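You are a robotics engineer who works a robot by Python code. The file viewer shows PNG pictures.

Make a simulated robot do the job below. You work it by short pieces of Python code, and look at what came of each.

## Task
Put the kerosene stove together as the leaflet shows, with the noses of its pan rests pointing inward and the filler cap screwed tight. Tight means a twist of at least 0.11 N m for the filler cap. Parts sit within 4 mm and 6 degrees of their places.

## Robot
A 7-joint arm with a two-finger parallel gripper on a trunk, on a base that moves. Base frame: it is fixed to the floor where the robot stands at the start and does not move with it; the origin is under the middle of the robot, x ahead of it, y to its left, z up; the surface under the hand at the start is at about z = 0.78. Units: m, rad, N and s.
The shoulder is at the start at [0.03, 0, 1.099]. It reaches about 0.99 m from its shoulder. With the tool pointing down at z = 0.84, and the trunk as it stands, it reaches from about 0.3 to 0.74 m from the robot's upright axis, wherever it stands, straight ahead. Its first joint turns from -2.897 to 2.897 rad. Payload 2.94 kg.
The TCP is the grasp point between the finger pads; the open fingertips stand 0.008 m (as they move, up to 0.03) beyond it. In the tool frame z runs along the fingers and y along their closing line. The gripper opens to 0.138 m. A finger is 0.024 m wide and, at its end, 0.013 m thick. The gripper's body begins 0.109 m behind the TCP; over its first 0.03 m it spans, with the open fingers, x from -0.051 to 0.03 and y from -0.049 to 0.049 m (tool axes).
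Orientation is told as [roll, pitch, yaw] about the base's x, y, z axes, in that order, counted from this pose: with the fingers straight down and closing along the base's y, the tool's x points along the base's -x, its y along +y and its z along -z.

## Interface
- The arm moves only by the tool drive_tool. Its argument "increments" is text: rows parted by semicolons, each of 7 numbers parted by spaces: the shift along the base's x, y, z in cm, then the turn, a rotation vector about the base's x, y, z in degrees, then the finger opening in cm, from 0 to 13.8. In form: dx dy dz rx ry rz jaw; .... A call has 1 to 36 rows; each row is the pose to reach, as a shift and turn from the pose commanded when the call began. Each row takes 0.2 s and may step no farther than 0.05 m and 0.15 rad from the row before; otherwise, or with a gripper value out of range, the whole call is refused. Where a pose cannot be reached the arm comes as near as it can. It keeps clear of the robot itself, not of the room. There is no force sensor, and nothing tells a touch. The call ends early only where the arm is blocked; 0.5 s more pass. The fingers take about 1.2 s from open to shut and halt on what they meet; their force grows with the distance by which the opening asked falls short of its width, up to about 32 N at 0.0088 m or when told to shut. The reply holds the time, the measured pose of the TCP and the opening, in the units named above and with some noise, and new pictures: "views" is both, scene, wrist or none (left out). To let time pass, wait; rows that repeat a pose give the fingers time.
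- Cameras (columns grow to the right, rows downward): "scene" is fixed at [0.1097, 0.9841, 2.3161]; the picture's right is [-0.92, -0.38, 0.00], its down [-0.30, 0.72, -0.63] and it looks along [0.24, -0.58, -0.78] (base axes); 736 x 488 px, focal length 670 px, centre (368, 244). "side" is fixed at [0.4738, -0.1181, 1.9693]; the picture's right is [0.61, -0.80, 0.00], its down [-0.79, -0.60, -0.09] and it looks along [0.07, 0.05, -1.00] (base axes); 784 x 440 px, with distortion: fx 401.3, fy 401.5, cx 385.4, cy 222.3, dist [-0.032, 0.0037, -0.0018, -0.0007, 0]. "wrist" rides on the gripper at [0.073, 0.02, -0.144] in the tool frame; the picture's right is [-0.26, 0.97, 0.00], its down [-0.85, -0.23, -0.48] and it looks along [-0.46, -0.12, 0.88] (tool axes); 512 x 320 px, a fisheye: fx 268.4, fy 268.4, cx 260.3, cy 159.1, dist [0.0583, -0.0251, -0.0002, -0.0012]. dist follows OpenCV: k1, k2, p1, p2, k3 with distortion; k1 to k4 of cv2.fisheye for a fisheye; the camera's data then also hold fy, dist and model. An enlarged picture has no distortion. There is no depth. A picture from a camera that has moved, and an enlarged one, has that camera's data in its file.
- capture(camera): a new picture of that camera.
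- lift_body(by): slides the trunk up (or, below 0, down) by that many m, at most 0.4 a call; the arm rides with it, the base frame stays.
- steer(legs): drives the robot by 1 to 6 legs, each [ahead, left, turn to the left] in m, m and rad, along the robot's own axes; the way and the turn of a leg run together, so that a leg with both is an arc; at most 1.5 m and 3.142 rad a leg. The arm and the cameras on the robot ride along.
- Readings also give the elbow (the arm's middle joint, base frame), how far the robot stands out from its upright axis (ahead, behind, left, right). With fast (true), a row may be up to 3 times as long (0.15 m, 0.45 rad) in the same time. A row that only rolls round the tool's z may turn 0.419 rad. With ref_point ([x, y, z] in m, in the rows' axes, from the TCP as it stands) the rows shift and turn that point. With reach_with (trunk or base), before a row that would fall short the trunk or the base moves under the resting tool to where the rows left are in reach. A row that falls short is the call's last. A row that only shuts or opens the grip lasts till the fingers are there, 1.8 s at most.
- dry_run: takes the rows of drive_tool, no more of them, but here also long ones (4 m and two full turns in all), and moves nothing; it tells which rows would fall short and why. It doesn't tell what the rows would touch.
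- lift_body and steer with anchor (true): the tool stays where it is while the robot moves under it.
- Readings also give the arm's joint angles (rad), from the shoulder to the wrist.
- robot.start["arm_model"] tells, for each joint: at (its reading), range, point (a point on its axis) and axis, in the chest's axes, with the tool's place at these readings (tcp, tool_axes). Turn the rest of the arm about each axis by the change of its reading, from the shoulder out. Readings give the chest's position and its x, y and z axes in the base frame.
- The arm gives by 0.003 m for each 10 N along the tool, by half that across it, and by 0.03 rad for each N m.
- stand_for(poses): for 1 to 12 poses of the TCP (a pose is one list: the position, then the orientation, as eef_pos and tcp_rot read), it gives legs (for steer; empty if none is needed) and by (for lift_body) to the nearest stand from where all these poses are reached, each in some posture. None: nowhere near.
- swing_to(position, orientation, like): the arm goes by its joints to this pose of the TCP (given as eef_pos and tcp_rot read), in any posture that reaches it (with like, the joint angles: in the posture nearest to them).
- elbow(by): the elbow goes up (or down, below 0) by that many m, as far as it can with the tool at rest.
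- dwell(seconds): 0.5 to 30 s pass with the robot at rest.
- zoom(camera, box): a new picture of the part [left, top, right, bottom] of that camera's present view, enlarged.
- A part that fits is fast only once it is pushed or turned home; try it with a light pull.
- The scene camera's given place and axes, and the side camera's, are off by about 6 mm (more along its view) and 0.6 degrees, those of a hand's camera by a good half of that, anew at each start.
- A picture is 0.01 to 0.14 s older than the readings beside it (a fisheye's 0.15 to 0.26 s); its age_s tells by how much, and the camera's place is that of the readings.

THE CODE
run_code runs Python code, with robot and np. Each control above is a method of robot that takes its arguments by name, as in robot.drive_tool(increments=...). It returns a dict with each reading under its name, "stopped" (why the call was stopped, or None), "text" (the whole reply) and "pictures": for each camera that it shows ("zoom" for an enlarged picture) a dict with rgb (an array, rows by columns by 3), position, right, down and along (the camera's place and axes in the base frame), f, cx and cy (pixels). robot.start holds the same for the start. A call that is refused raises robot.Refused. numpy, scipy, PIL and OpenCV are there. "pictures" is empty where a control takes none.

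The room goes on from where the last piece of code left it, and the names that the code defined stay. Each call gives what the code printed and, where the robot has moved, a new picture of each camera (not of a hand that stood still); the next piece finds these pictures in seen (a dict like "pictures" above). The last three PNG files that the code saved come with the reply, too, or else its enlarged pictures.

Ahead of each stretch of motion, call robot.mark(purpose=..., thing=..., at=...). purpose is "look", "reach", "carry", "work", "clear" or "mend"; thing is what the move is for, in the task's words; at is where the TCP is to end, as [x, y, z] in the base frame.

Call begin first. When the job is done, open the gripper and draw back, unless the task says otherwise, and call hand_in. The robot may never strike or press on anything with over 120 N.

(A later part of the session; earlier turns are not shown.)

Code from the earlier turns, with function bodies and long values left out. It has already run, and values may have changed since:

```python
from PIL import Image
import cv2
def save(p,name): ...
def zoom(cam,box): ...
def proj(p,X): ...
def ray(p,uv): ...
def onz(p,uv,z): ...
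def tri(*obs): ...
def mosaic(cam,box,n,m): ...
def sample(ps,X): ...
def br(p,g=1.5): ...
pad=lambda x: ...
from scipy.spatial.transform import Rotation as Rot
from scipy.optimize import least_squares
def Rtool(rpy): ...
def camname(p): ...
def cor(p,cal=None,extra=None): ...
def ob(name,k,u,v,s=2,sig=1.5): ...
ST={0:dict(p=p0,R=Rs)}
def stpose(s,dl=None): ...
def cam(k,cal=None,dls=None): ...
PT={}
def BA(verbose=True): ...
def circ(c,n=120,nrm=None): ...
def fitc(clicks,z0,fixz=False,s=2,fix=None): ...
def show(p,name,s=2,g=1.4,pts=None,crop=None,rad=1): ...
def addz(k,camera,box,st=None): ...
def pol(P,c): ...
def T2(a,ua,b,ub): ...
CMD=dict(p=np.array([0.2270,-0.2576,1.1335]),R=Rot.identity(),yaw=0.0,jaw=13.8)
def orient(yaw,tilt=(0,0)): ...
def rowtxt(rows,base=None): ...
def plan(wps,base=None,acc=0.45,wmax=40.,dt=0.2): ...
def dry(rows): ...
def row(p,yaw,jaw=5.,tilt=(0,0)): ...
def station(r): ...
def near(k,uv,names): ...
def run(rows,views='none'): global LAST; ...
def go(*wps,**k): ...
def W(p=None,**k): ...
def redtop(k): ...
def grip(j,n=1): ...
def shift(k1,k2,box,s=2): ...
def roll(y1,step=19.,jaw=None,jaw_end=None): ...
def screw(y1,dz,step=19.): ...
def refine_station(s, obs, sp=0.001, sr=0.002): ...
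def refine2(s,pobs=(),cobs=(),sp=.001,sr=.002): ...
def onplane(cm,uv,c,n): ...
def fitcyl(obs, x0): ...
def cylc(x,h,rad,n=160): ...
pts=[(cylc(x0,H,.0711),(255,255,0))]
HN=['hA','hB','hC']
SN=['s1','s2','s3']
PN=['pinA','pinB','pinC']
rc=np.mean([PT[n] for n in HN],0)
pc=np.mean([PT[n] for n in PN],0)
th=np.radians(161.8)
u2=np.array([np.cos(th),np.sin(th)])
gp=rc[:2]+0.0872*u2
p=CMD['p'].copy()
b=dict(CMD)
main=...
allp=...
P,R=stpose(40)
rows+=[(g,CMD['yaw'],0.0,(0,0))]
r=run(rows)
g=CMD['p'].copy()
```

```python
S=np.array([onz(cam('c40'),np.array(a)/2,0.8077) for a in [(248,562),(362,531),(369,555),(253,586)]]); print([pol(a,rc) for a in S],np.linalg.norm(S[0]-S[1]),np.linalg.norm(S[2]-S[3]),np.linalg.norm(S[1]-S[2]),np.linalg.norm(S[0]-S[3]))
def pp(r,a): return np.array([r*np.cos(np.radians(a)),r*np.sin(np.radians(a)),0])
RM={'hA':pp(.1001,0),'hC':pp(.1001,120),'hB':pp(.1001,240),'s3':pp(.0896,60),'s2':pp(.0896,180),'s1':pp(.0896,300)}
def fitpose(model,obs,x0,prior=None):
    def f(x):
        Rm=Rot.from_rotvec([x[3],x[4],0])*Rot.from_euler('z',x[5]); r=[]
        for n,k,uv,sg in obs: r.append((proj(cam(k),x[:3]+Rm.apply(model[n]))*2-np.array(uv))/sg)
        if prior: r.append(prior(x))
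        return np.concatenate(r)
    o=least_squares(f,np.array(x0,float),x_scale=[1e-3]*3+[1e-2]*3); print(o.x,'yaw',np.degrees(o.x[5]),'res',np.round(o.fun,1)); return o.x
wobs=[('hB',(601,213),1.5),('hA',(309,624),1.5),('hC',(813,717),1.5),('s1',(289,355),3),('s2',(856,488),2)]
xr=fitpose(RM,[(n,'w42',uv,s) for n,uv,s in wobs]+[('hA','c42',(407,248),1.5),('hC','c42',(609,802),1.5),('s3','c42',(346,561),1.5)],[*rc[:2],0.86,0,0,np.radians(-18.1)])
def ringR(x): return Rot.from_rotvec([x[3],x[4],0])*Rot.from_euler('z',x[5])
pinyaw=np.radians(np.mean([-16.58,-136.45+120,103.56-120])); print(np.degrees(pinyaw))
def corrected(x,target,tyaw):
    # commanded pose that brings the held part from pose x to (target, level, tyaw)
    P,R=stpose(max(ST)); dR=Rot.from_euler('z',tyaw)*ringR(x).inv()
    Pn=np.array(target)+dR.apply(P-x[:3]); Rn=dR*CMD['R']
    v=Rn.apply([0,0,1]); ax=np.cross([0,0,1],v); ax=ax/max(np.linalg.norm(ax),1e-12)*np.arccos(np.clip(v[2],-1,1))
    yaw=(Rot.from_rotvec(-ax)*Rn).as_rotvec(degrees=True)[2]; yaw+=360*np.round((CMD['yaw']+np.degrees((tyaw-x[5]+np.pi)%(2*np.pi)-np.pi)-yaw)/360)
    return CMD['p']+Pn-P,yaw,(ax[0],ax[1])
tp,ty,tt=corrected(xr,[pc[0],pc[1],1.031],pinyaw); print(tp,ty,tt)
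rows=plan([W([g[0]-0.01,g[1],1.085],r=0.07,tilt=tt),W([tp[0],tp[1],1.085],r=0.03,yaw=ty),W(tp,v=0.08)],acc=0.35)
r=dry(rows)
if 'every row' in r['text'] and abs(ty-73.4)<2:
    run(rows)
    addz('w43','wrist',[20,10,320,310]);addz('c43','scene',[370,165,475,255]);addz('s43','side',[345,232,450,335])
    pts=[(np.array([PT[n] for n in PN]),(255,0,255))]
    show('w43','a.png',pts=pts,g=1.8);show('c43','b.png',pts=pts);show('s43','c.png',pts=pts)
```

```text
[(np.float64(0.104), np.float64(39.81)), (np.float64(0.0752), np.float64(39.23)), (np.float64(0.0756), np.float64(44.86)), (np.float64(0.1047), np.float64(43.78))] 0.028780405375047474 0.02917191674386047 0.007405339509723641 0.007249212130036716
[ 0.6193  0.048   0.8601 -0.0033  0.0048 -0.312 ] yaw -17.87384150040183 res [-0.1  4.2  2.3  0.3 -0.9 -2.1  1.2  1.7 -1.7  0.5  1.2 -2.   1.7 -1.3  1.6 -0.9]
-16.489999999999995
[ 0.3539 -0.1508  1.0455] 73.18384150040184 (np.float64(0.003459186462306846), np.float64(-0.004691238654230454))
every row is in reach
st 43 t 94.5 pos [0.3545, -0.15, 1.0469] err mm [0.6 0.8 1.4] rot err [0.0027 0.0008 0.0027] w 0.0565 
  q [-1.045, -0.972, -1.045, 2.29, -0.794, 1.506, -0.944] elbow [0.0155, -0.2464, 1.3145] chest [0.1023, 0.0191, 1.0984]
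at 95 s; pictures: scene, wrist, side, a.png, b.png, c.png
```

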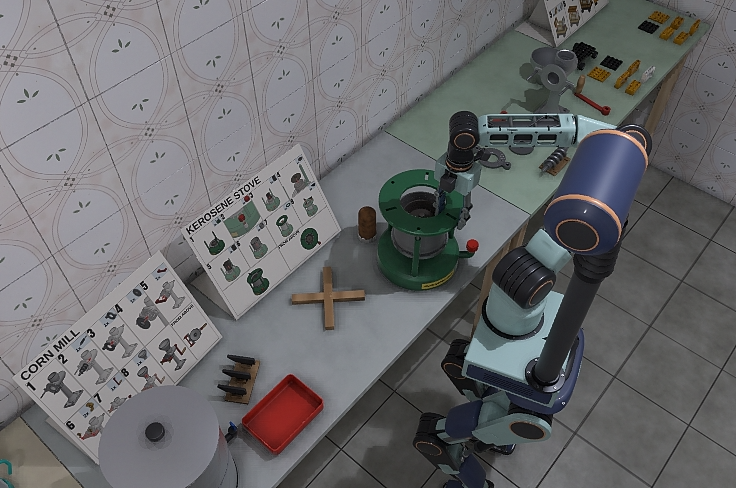

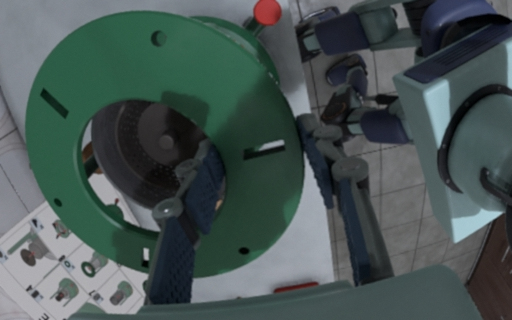

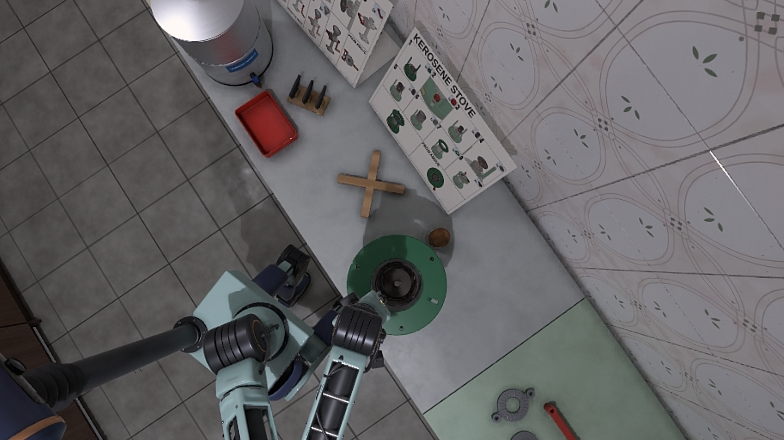

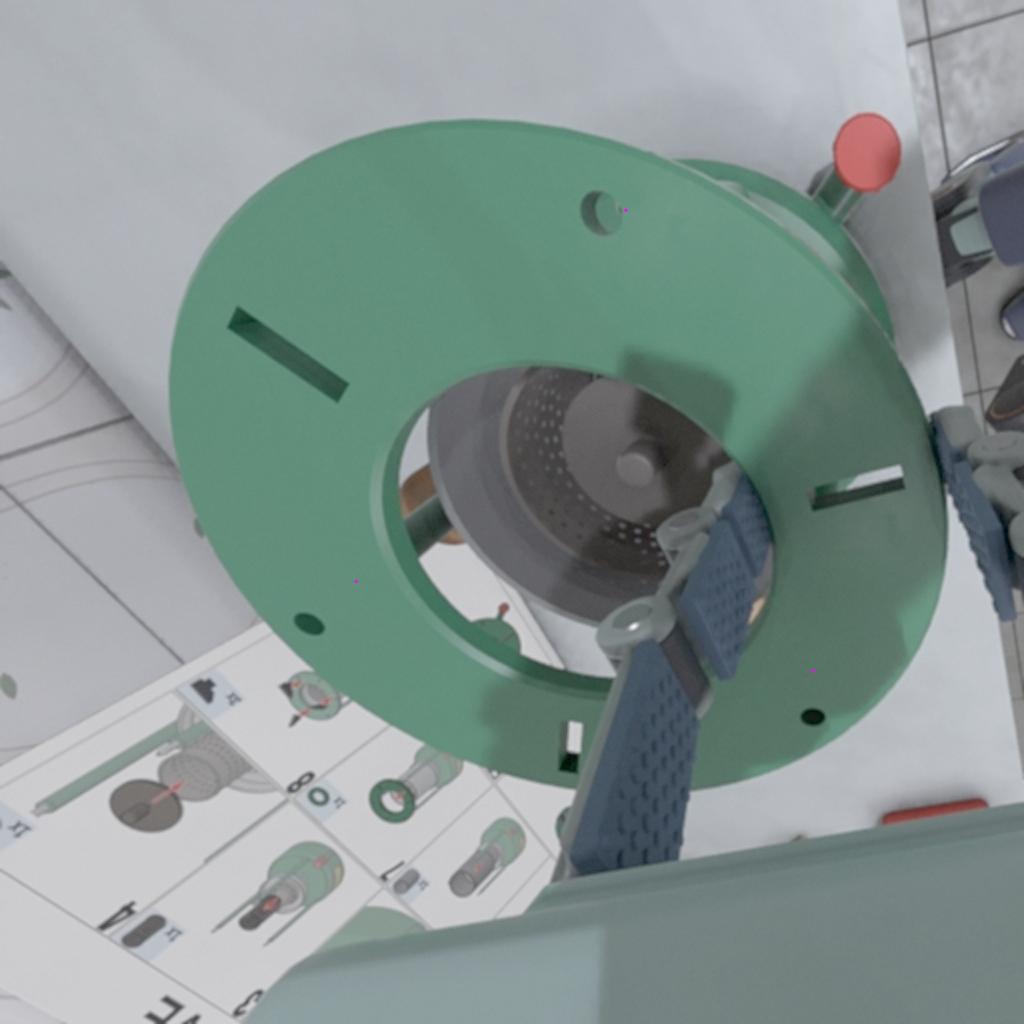

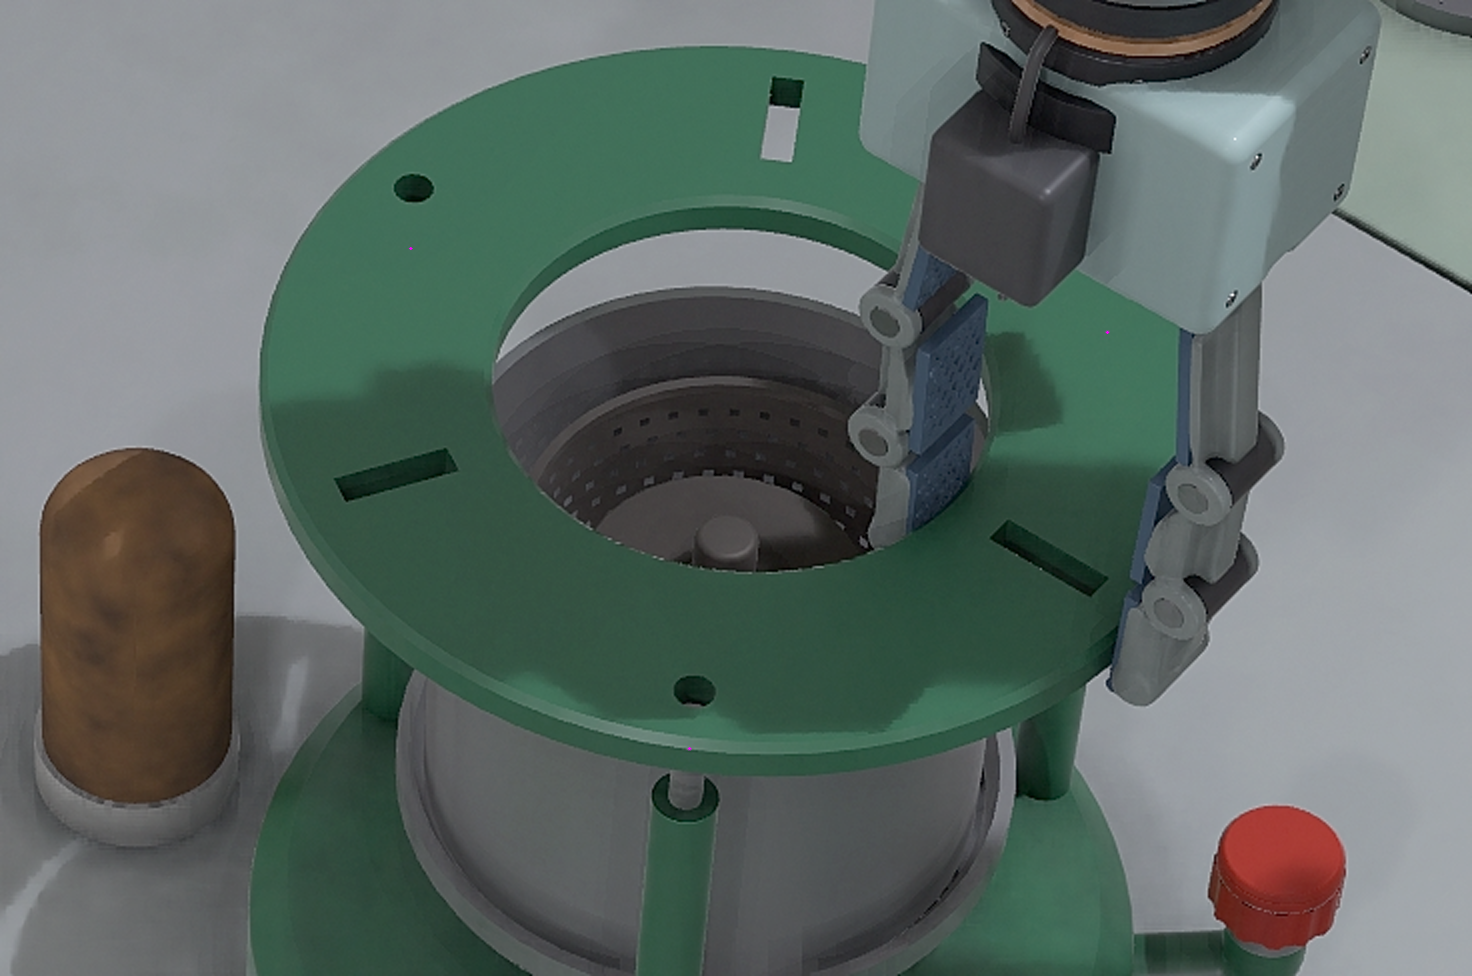

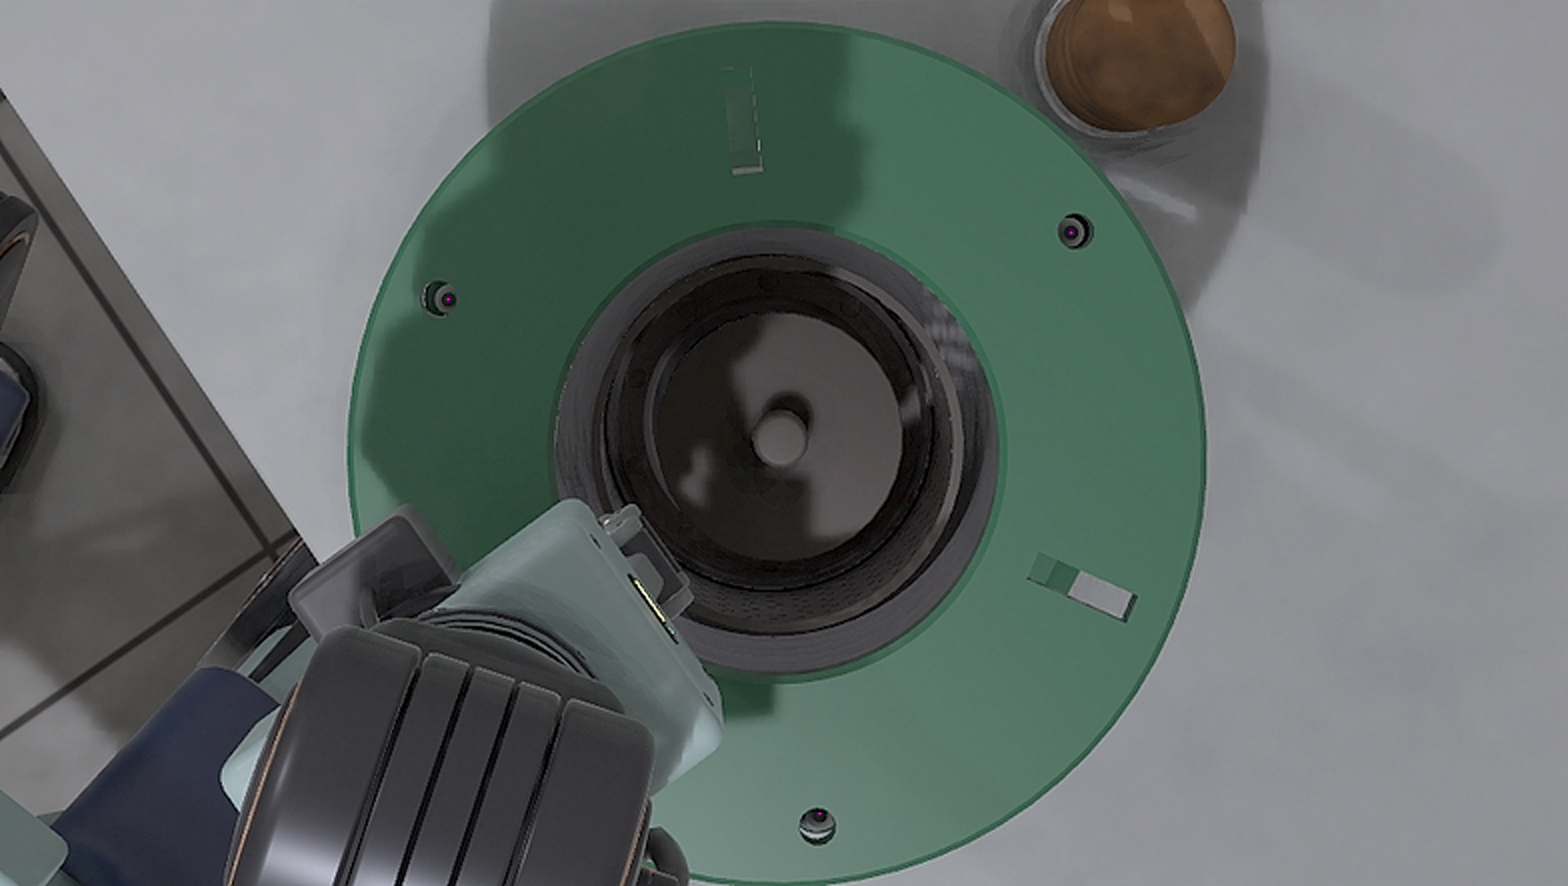

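```python
xr=fitpose(RM,[('hA','s43',(1076,231),1),('hC','s43',(439,299),1),('hB','s43',(818,825),1),('hA','c43',(414,188),1),('hC','c43',(694,691),1),('s3','c43',(396,475),1.5),('s2','c43',(1049,558),1.5),('s1','c43',(782,120),1.5)],[*pc[:2],1.031,0,0,pinyaw])
for h,pn in zip(HN,PN): print(xr[:3]+ringR(xr).apply(RM[h])-PT[pn])
tp,ty,tt=corrected(xr,[pc[0],pc[1],1.025],pinyaw); print(tp,ty,tt,CMD)
```

```text
[ 0.4392 -0.1749  1.0337  0.0066 -0.0097 -0.2889] yaw -16.554666050951347 res [-0.1  0.5  0.   0.1 -0.4  1.2 -0.8  0.3  0.2 -0.   0.1 -0.5 -0.8  0.4 -0.9 -0.2]
[-0.0004  0.0013  0.0226]
[-0.0006  0.0013  0.0211]
[-0.0001  0.0011  0.0222]
[ 0.3544 -0.152   1.0375] 73.24843353215056 (np.float64(-0.00315260036504181), np.float64(0.005011157000365597)) {'p': array([ 0.3539, -0.1508,  1.0455]), 'R': Rotation.from_matrix(array([[ 0.2893, -0.9572, -0.0047],
                            [ 0.9572,  0.2893, -0.0035],
                            [ 0.0047, -0.0035,  1.    ]])), 'yaw': 73.18384150040184, 'jaw': 0.0, 'tilt': (np.float64(0.003459186462306846), np.float64(-0.004691238654230454))}
at 95 s; pictures: none, as the robot has not moved
```

```python
tt=(-0.003,0.0035); tp[1]+=0.0002
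go(W([tp[0],tp[1],1.040],yaw=ty,tilt=tt,v=0.03,r=0.002),W([tp[0],tp[1],1.028],v=0.025))
addz('c44','scene',[370,165,475,255]);addz('s44','side',[345,232,450,335]);addz('w44','wrist',[20,10,320,310])
show('c44','b.png',pts=pts);show('s44','c.png',pts=pts); print(shift('w43','w44',(560,170,650,260)),shift('w43','w44',(200,280,380,420)))
```

```text
st 44 t 95.8 pos [0.3539, -0.1507, 1.0266] err mm [-0.5  1.1 -1.4] rot err [ 0.0026 -0.0013 -0.0004] w 0.0565 
  q [-1.059, -0.988, -1.093, 2.33, -0.84, 1.47, -0.925] elbow [0.0171, -0.2488, 1.3093] chest [0.1026, 0.0186, 1.1011]
(array([-0.91,  0.72], dtype=float32), 0.614) (array([-0.01,  0.06], dtype=float32), 0.999)
at 96 s; pictures: scene, wrist, side, b.png, c.png
```

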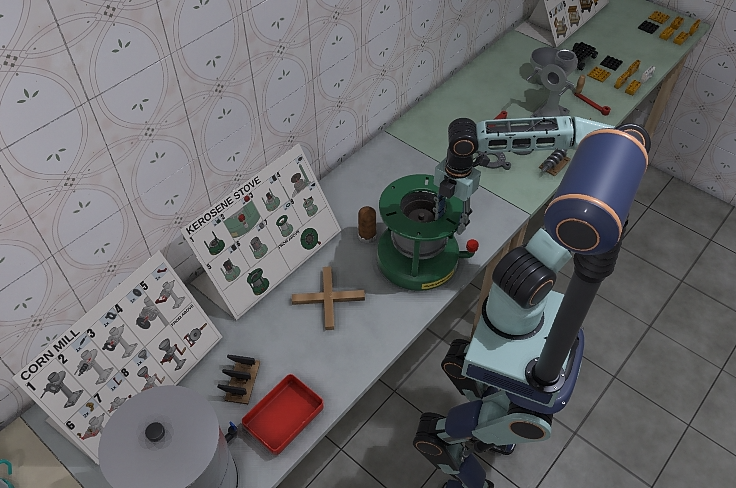

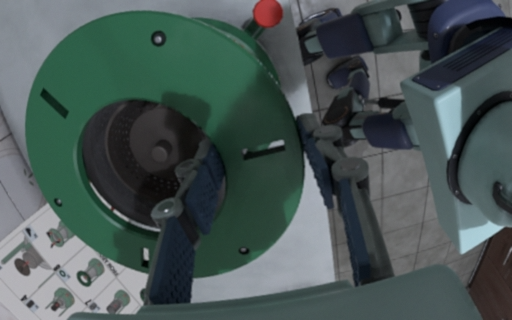

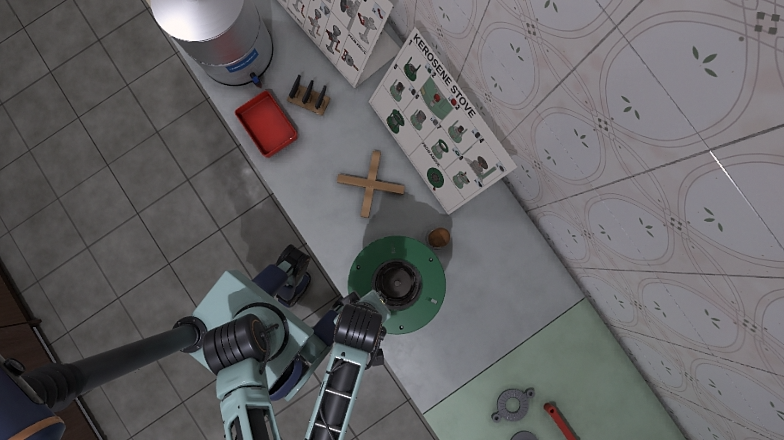

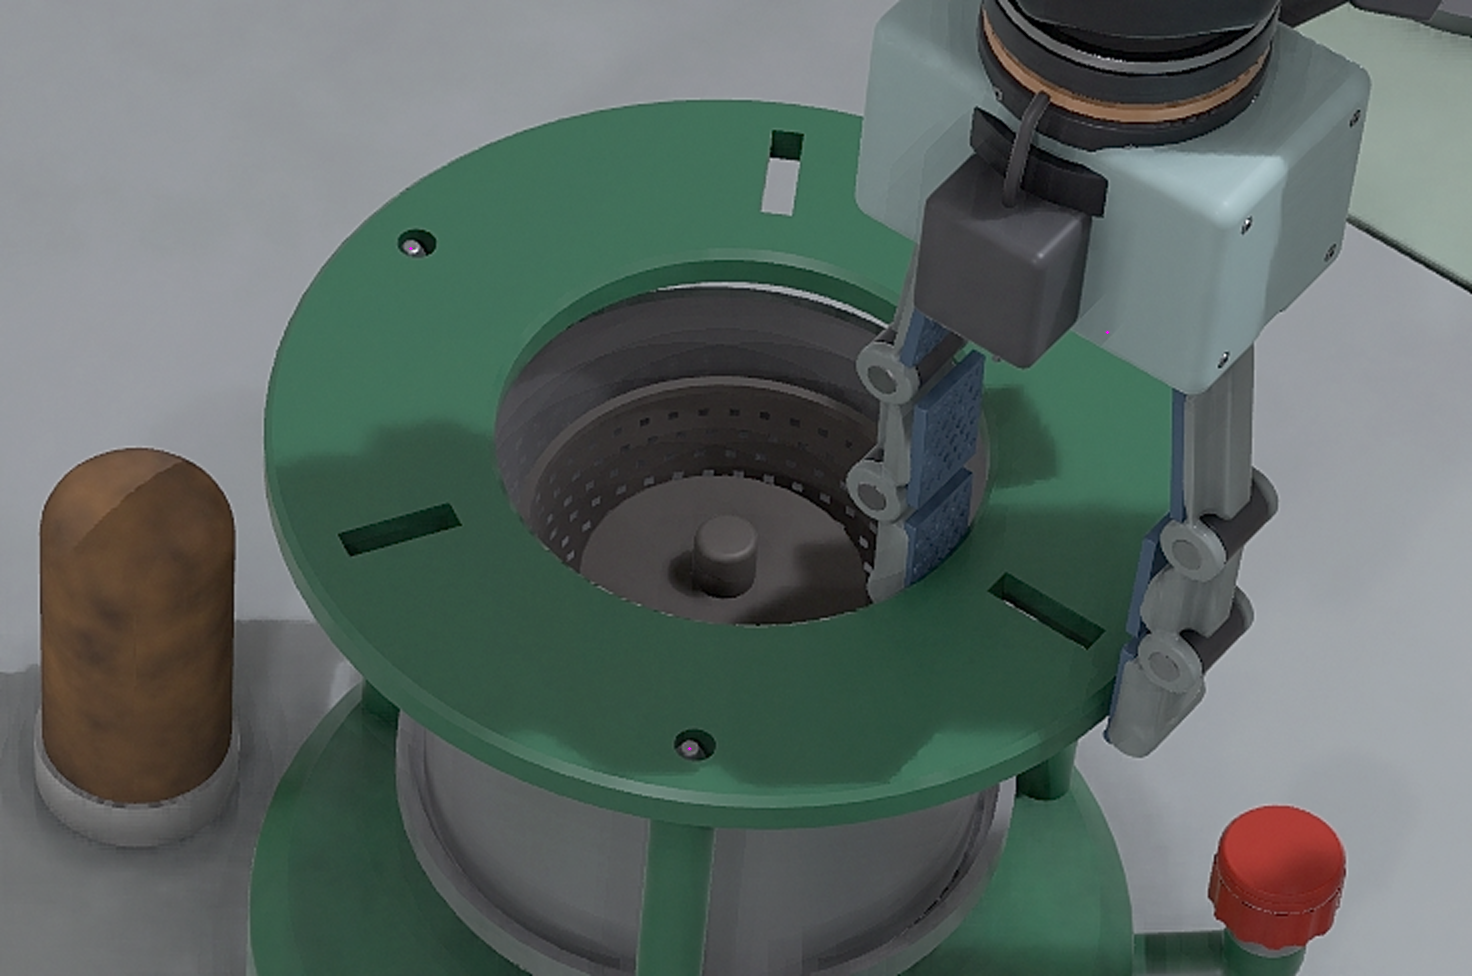

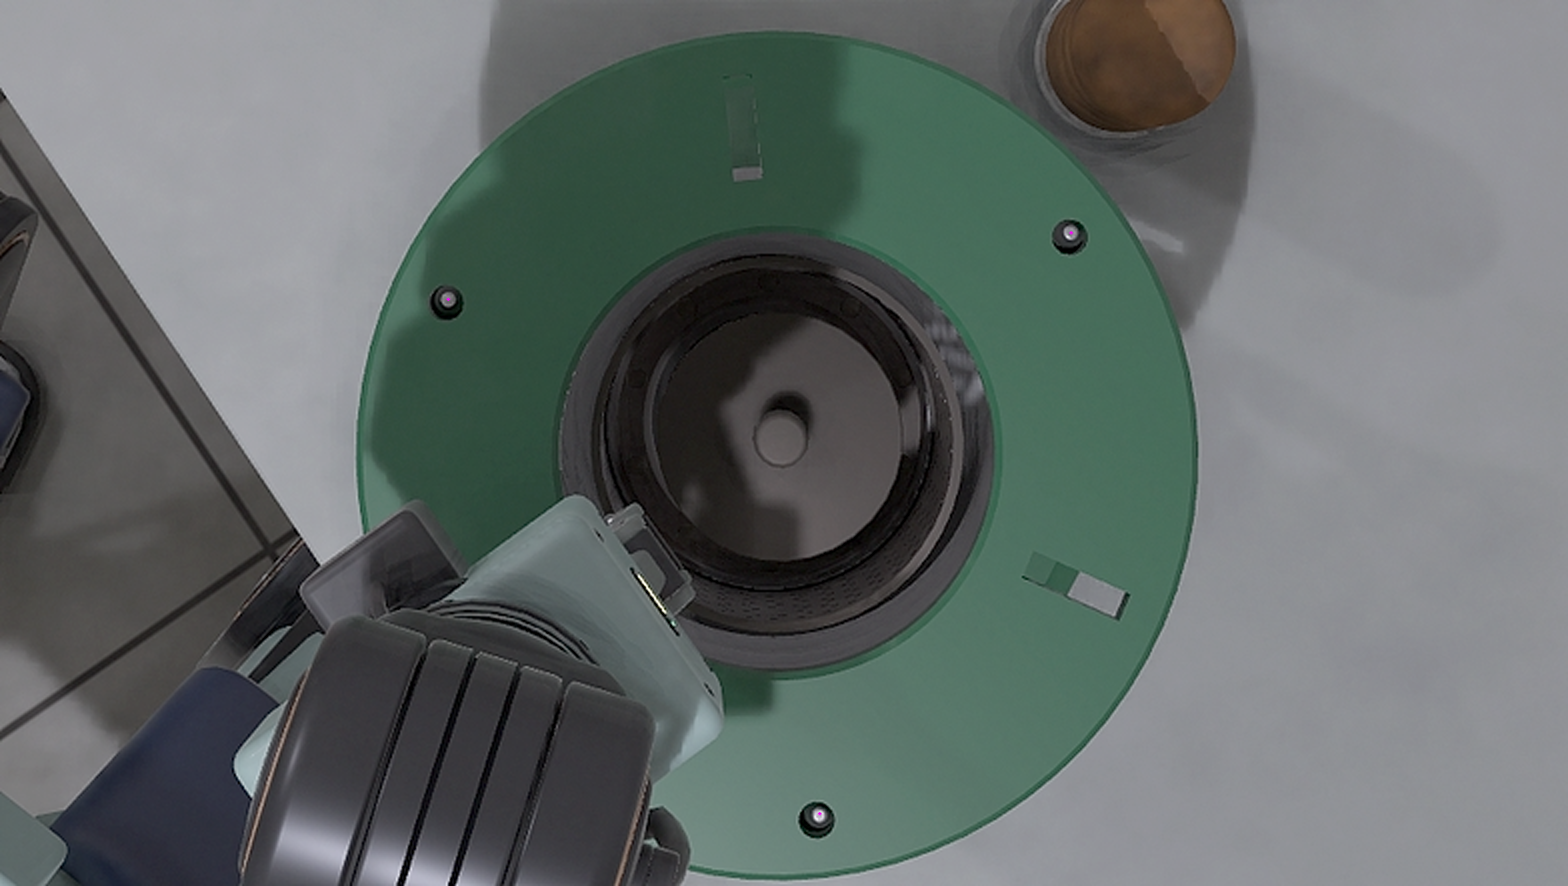

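```python
p=CMD['p']+np.array([0.0008,0.0001,0])
go(W([p[0],p[1],1.0172],v=0.025))
addz('c45','scene',[370,165,475,255]);addz('s45','side',[345,232,450,335]);addz('w45','wrist',[20,10,320,310])
show('c45','b.png',pts=pts);show('s45','c.png',pts=pts); print(shift('w43','w45',(200,280,380,420)))
```

```text
st 45 t 96.6 pos [0.3534, -0.1524, 1.0167] err mm [-1.8 -0.7 -0.5] rot err [ 0.0043 -0.006   0.0006] w 0.0565 
  q [-1.063, -0.988, -1.117, 2.347, -0.859, 1.445, -0.918] elbow [0.0179, -0.2502, 1.3122] chest [0.1023, 0.0186, 1.1012]
(array([-0.06,  0.07], dtype=float32), 0.999)
at 97 s; pictures: scene, wrist, side, b.png, c.png
```

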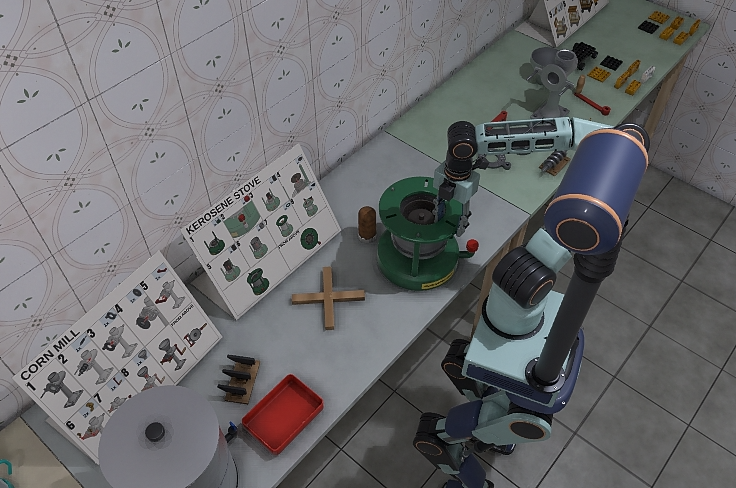

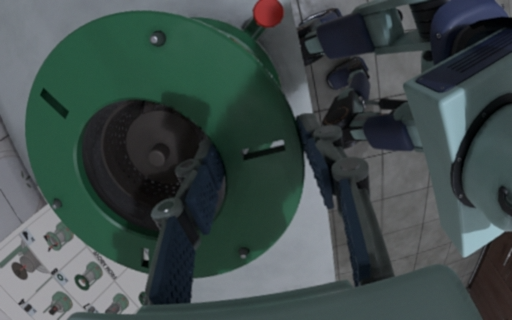

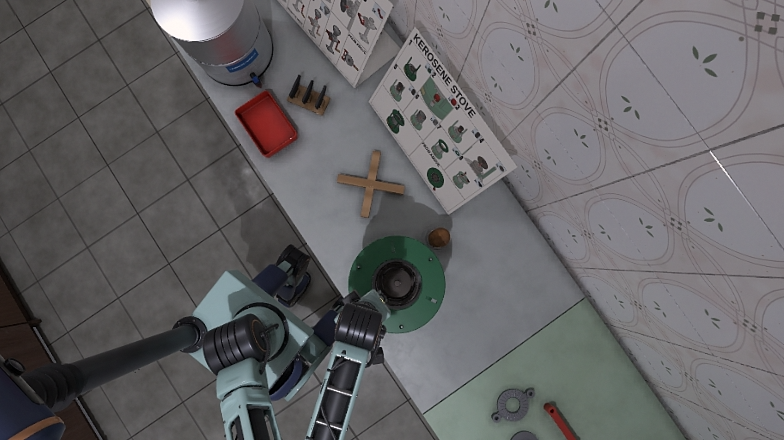

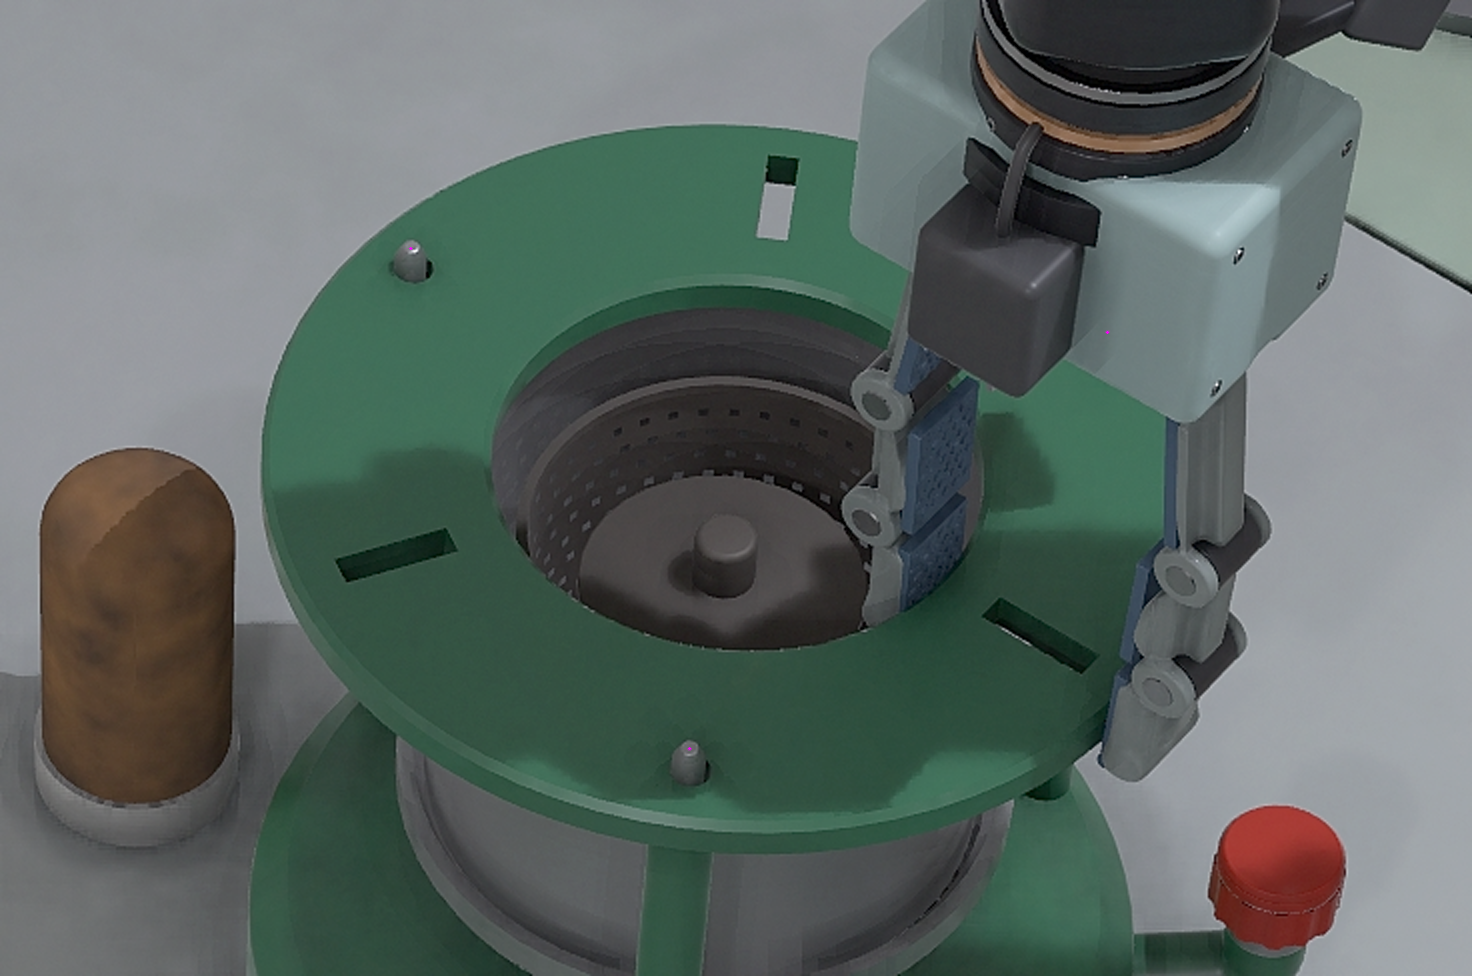

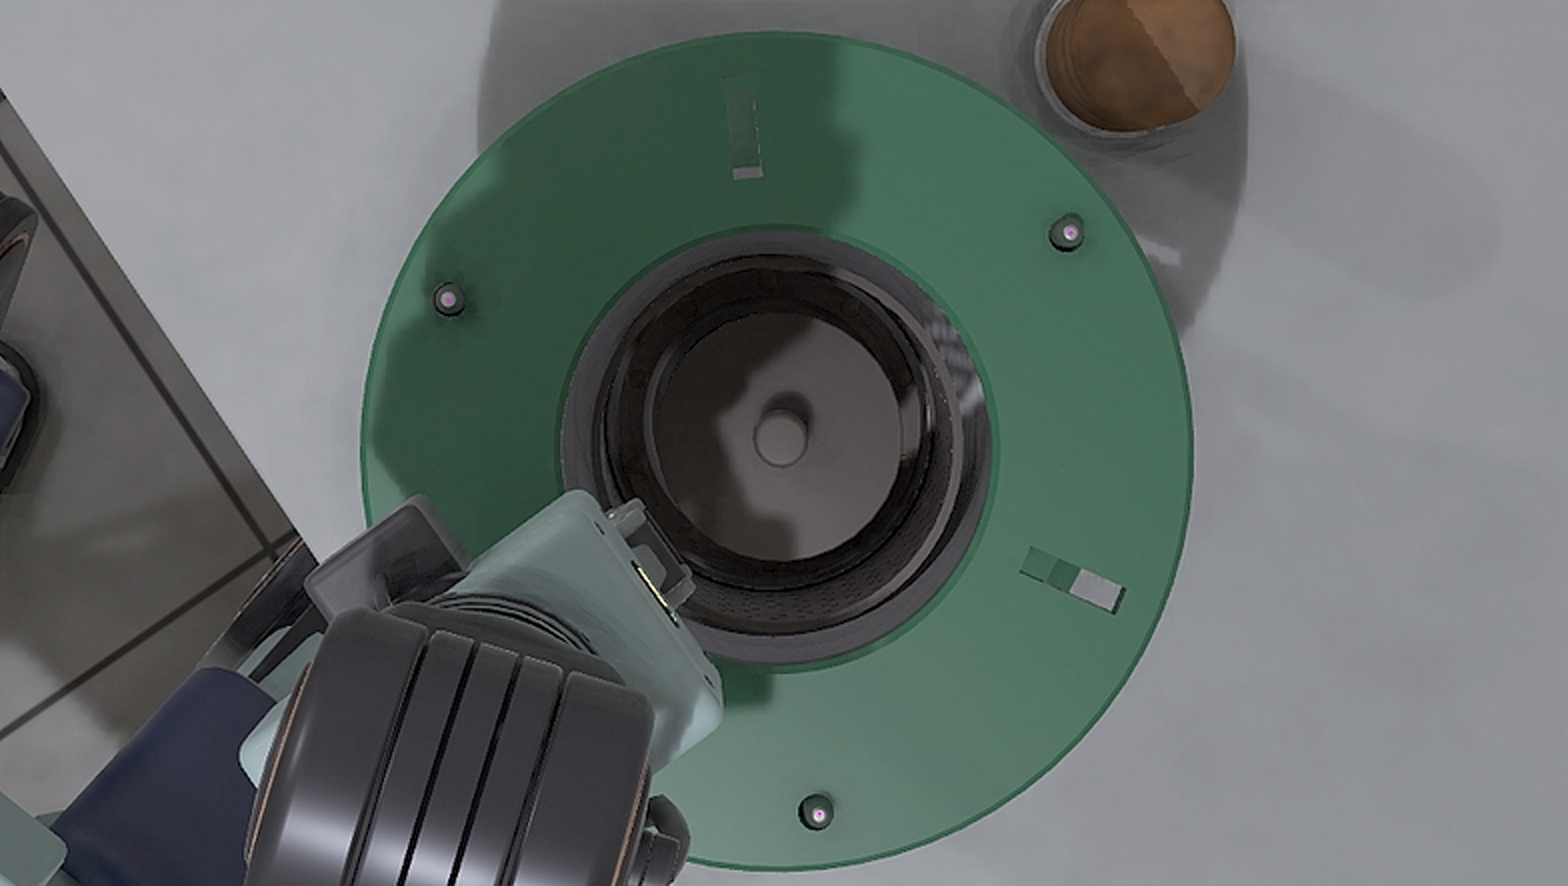

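```python
print('noses')
NO=[T2('sc_p',(564,217),'si_p',(1008,1283-976)),T2('sc_p',(497,422),'si_p',(818,1203-976)),T2('sc_p',(429,635),'si_p',(629,1124-976))]
print('tails');TA=[T2('sc_p',(928,268),'si_p',(874,1585-976)),T2('sc_p',(866,476),'si_p',(684,1505-976)),T2('sc_p',(803,688),'si_p',(494,1424-976))]
for a,b in zip(NO,TA): print(pol(a,b))
addz('cp2','scene',[200,340,280,410]); print(shift('sc_p','cp2',(400,180,1050,900)))
# side view of rest 1 rectified on its +y face
ax=np.mean([a-b for a,b in zip(NO,TA)],0);ax[2]=0;ax/=np.linalg.norm(ax);ay=np.array([-ax[1],ax[0],0]);print(np.degrees(np.arctan2(ax[1],ax[0])))
def rect(k,o,off):
    s=np.arange(-20,80,0.1)[None,:,None]/1000;h=np.arange(10,-50,-0.1)[:,None,None]/1000
    X=o+ay*off+s*ax+h*np.array([0,0,1.]); im=br(sample([cam(k)],X),2.2).copy()
    for i in range(0,1000,100): cv2.line(im,(i,0),(i,12),(255,255,0),1);cv2.putText(im,str(i//10-20),(i+2,25),0,.45,(255,255,0))
    for j in range(0,600,100): cv2.line(im,(0,j),(12,j),(255,255,0),1);cv2.putText(im,str(10-j//10),(14,j+12),0,.45,(255,255,0))
    return im
o=TA[2].copy();o[2]=0.824; o1=TA[0].copy();o1[2]=0.824
Image.fromarray(np.vstack([rect('cp2',o,0.004),rect('si_p',o1,-0.004)])).save('a.png')
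gp=TA[0]+ax*0.02
p=CMD['p']
rows=plan([W([p[0],p[1],1.085],r=0.04,tilt=(0,0)),W([gp[0]-0.03,gp[1]-0.04,1.02],yaw=20,jaw=2.2,r=0.12),W([gp[0],gp[1],0.87],yaw=14.4)])
print(len(rows));r=dry(rows)
```

```text
noses
[0.7659 0.333  0.8247] [0.0002 0.0002]
[0.7558 0.3738 0.8247] [0.0003 0.0003]
[0.7456 0.4147 0.8243] [0.0002 0.0002]
tails
[0.7005 0.3161 0.8234] [0.0002 0.0002]
[0.6905 0.357  0.8229] [0.0003 0.0003]
[0.6804 0.3978 0.8232] [0.0003 0.0003]
(np.float64(0.0675), np.float64(14.47))
(np.float64(0.0674), np.float64(14.43))
(np.float64(0.0674), np.float64(14.49))
(array([-0.04, -0.01], dtype=float32), 1.0)
14.463928344606432
19
every row is in reach
at 97 s; pictures: scene, wrist, side, a.png
```

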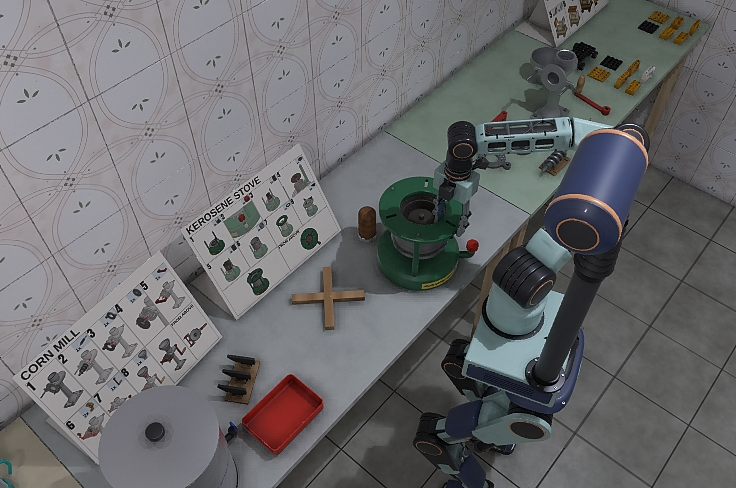

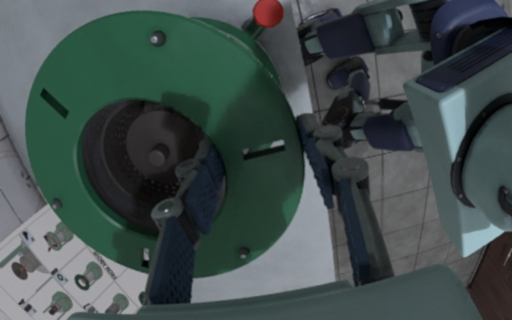

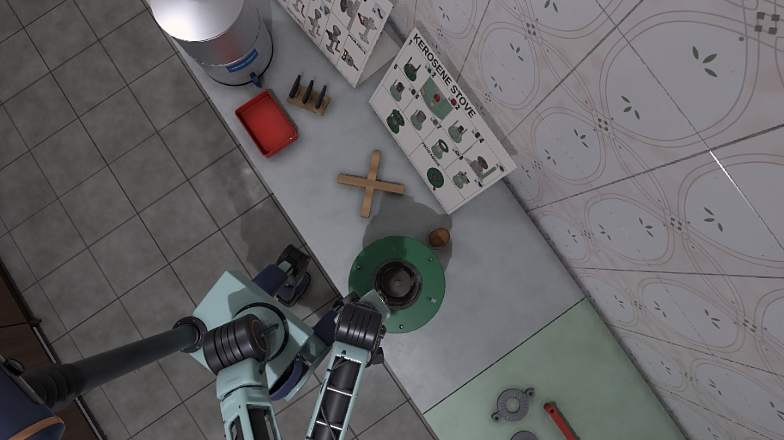

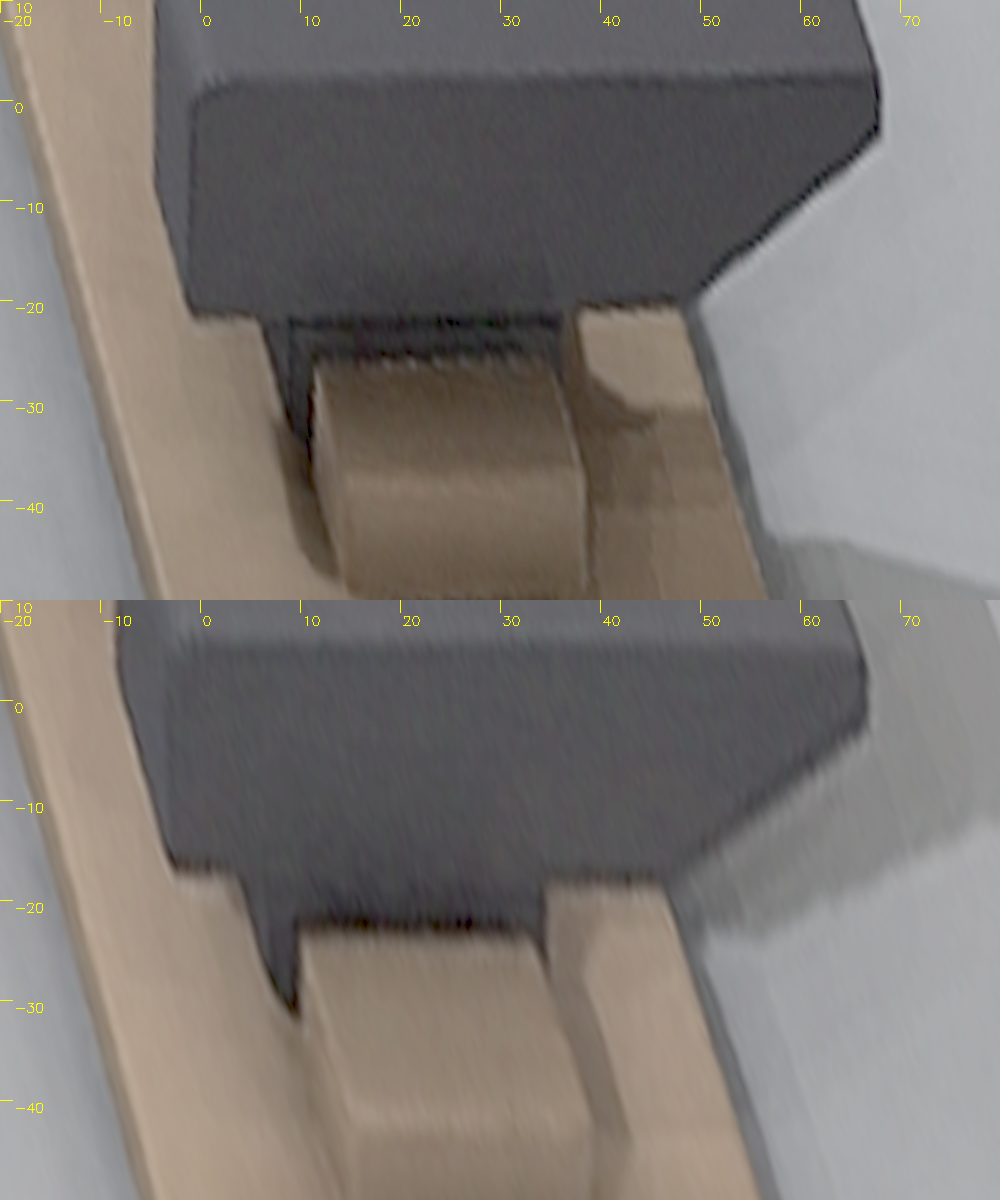

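```python
robot.mark(purpose='clear',thing='top ring',at=[0.354,-0.151,1.07])
GP=[t+ax*0.0225 for t in TA]
p=CMD['p'].copy(); gp=GP[0]
rows=[(p,CMD['yaw'],7.2,CMD['tilt'])]
b=dict(CMD);b['jaw']=7.2
main=plan([W([p[0],p[1],1.045],r=0.005,v=0.12),W([p[0]+0.003,p[1]+0.003,1.085],r=0.03,tilt=(0,0)),W([0.47,0.0,1.075],jaw=2.2,yaw=50,r=0.06),W([gp[0],gp[1],1.0],yaw=18,r=0.1),W([gp[0],gp[1],0.868],yaw=14.46)],base=b)
print(len(main)); r=dry(rows+main)
if 'every row' in r['text']:
    run(rows)
    robot.mark(purpose='reach',thing='pan rest 1',at=[float(gp[0]),float(gp[1]),0.835])
    run(main)
    addz('w47','wrist',[190,60,340,210]);addz('c47','scene',[370,165,475,255]);addz('s47','side',[345,232,450,335]);addz('c47p','scene',[200,325,280,400])
    pr=[(np.array(NO+TA),(255,0,255))]
    show('w47','a.png',pts=pr,g=1.8);show('c47','b.png',pts=pts);show('s47','c.png',pts=pts)
```

```text
20
every row is in reach
st 46 t 97.2 pos [0.3544, -0.1528, 1.0154] err mm [-0.8 -1.1 -1.8] rot err [-0.0006  0.0018  0.0016] w 0.0718 
  q [-1.068, -0.983, -1.124, 2.346, -0.86, 1.445, -0.918] elbow [0.0216, -0.2516, 1.3097] chest [0.1023, 0.0187, 1.1011]
st 47 t 103.0 pos [0.7228, 0.321, 0.8674] err mm [ 0.5 -0.8 -0.6] rot err [-0.0021 -0.0037  0.0036] w 0.0219 
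  q [-0.63, 1.07, -0.358, 0.946, 0.339, 1.175, 0.061] elbow [0.4063, 0.2049, 1.2451] chest [0.1034, 0.0211, 1.0988]
at 103 s; pictures: scene, wrist, side, a.png, b.png, c.png
```

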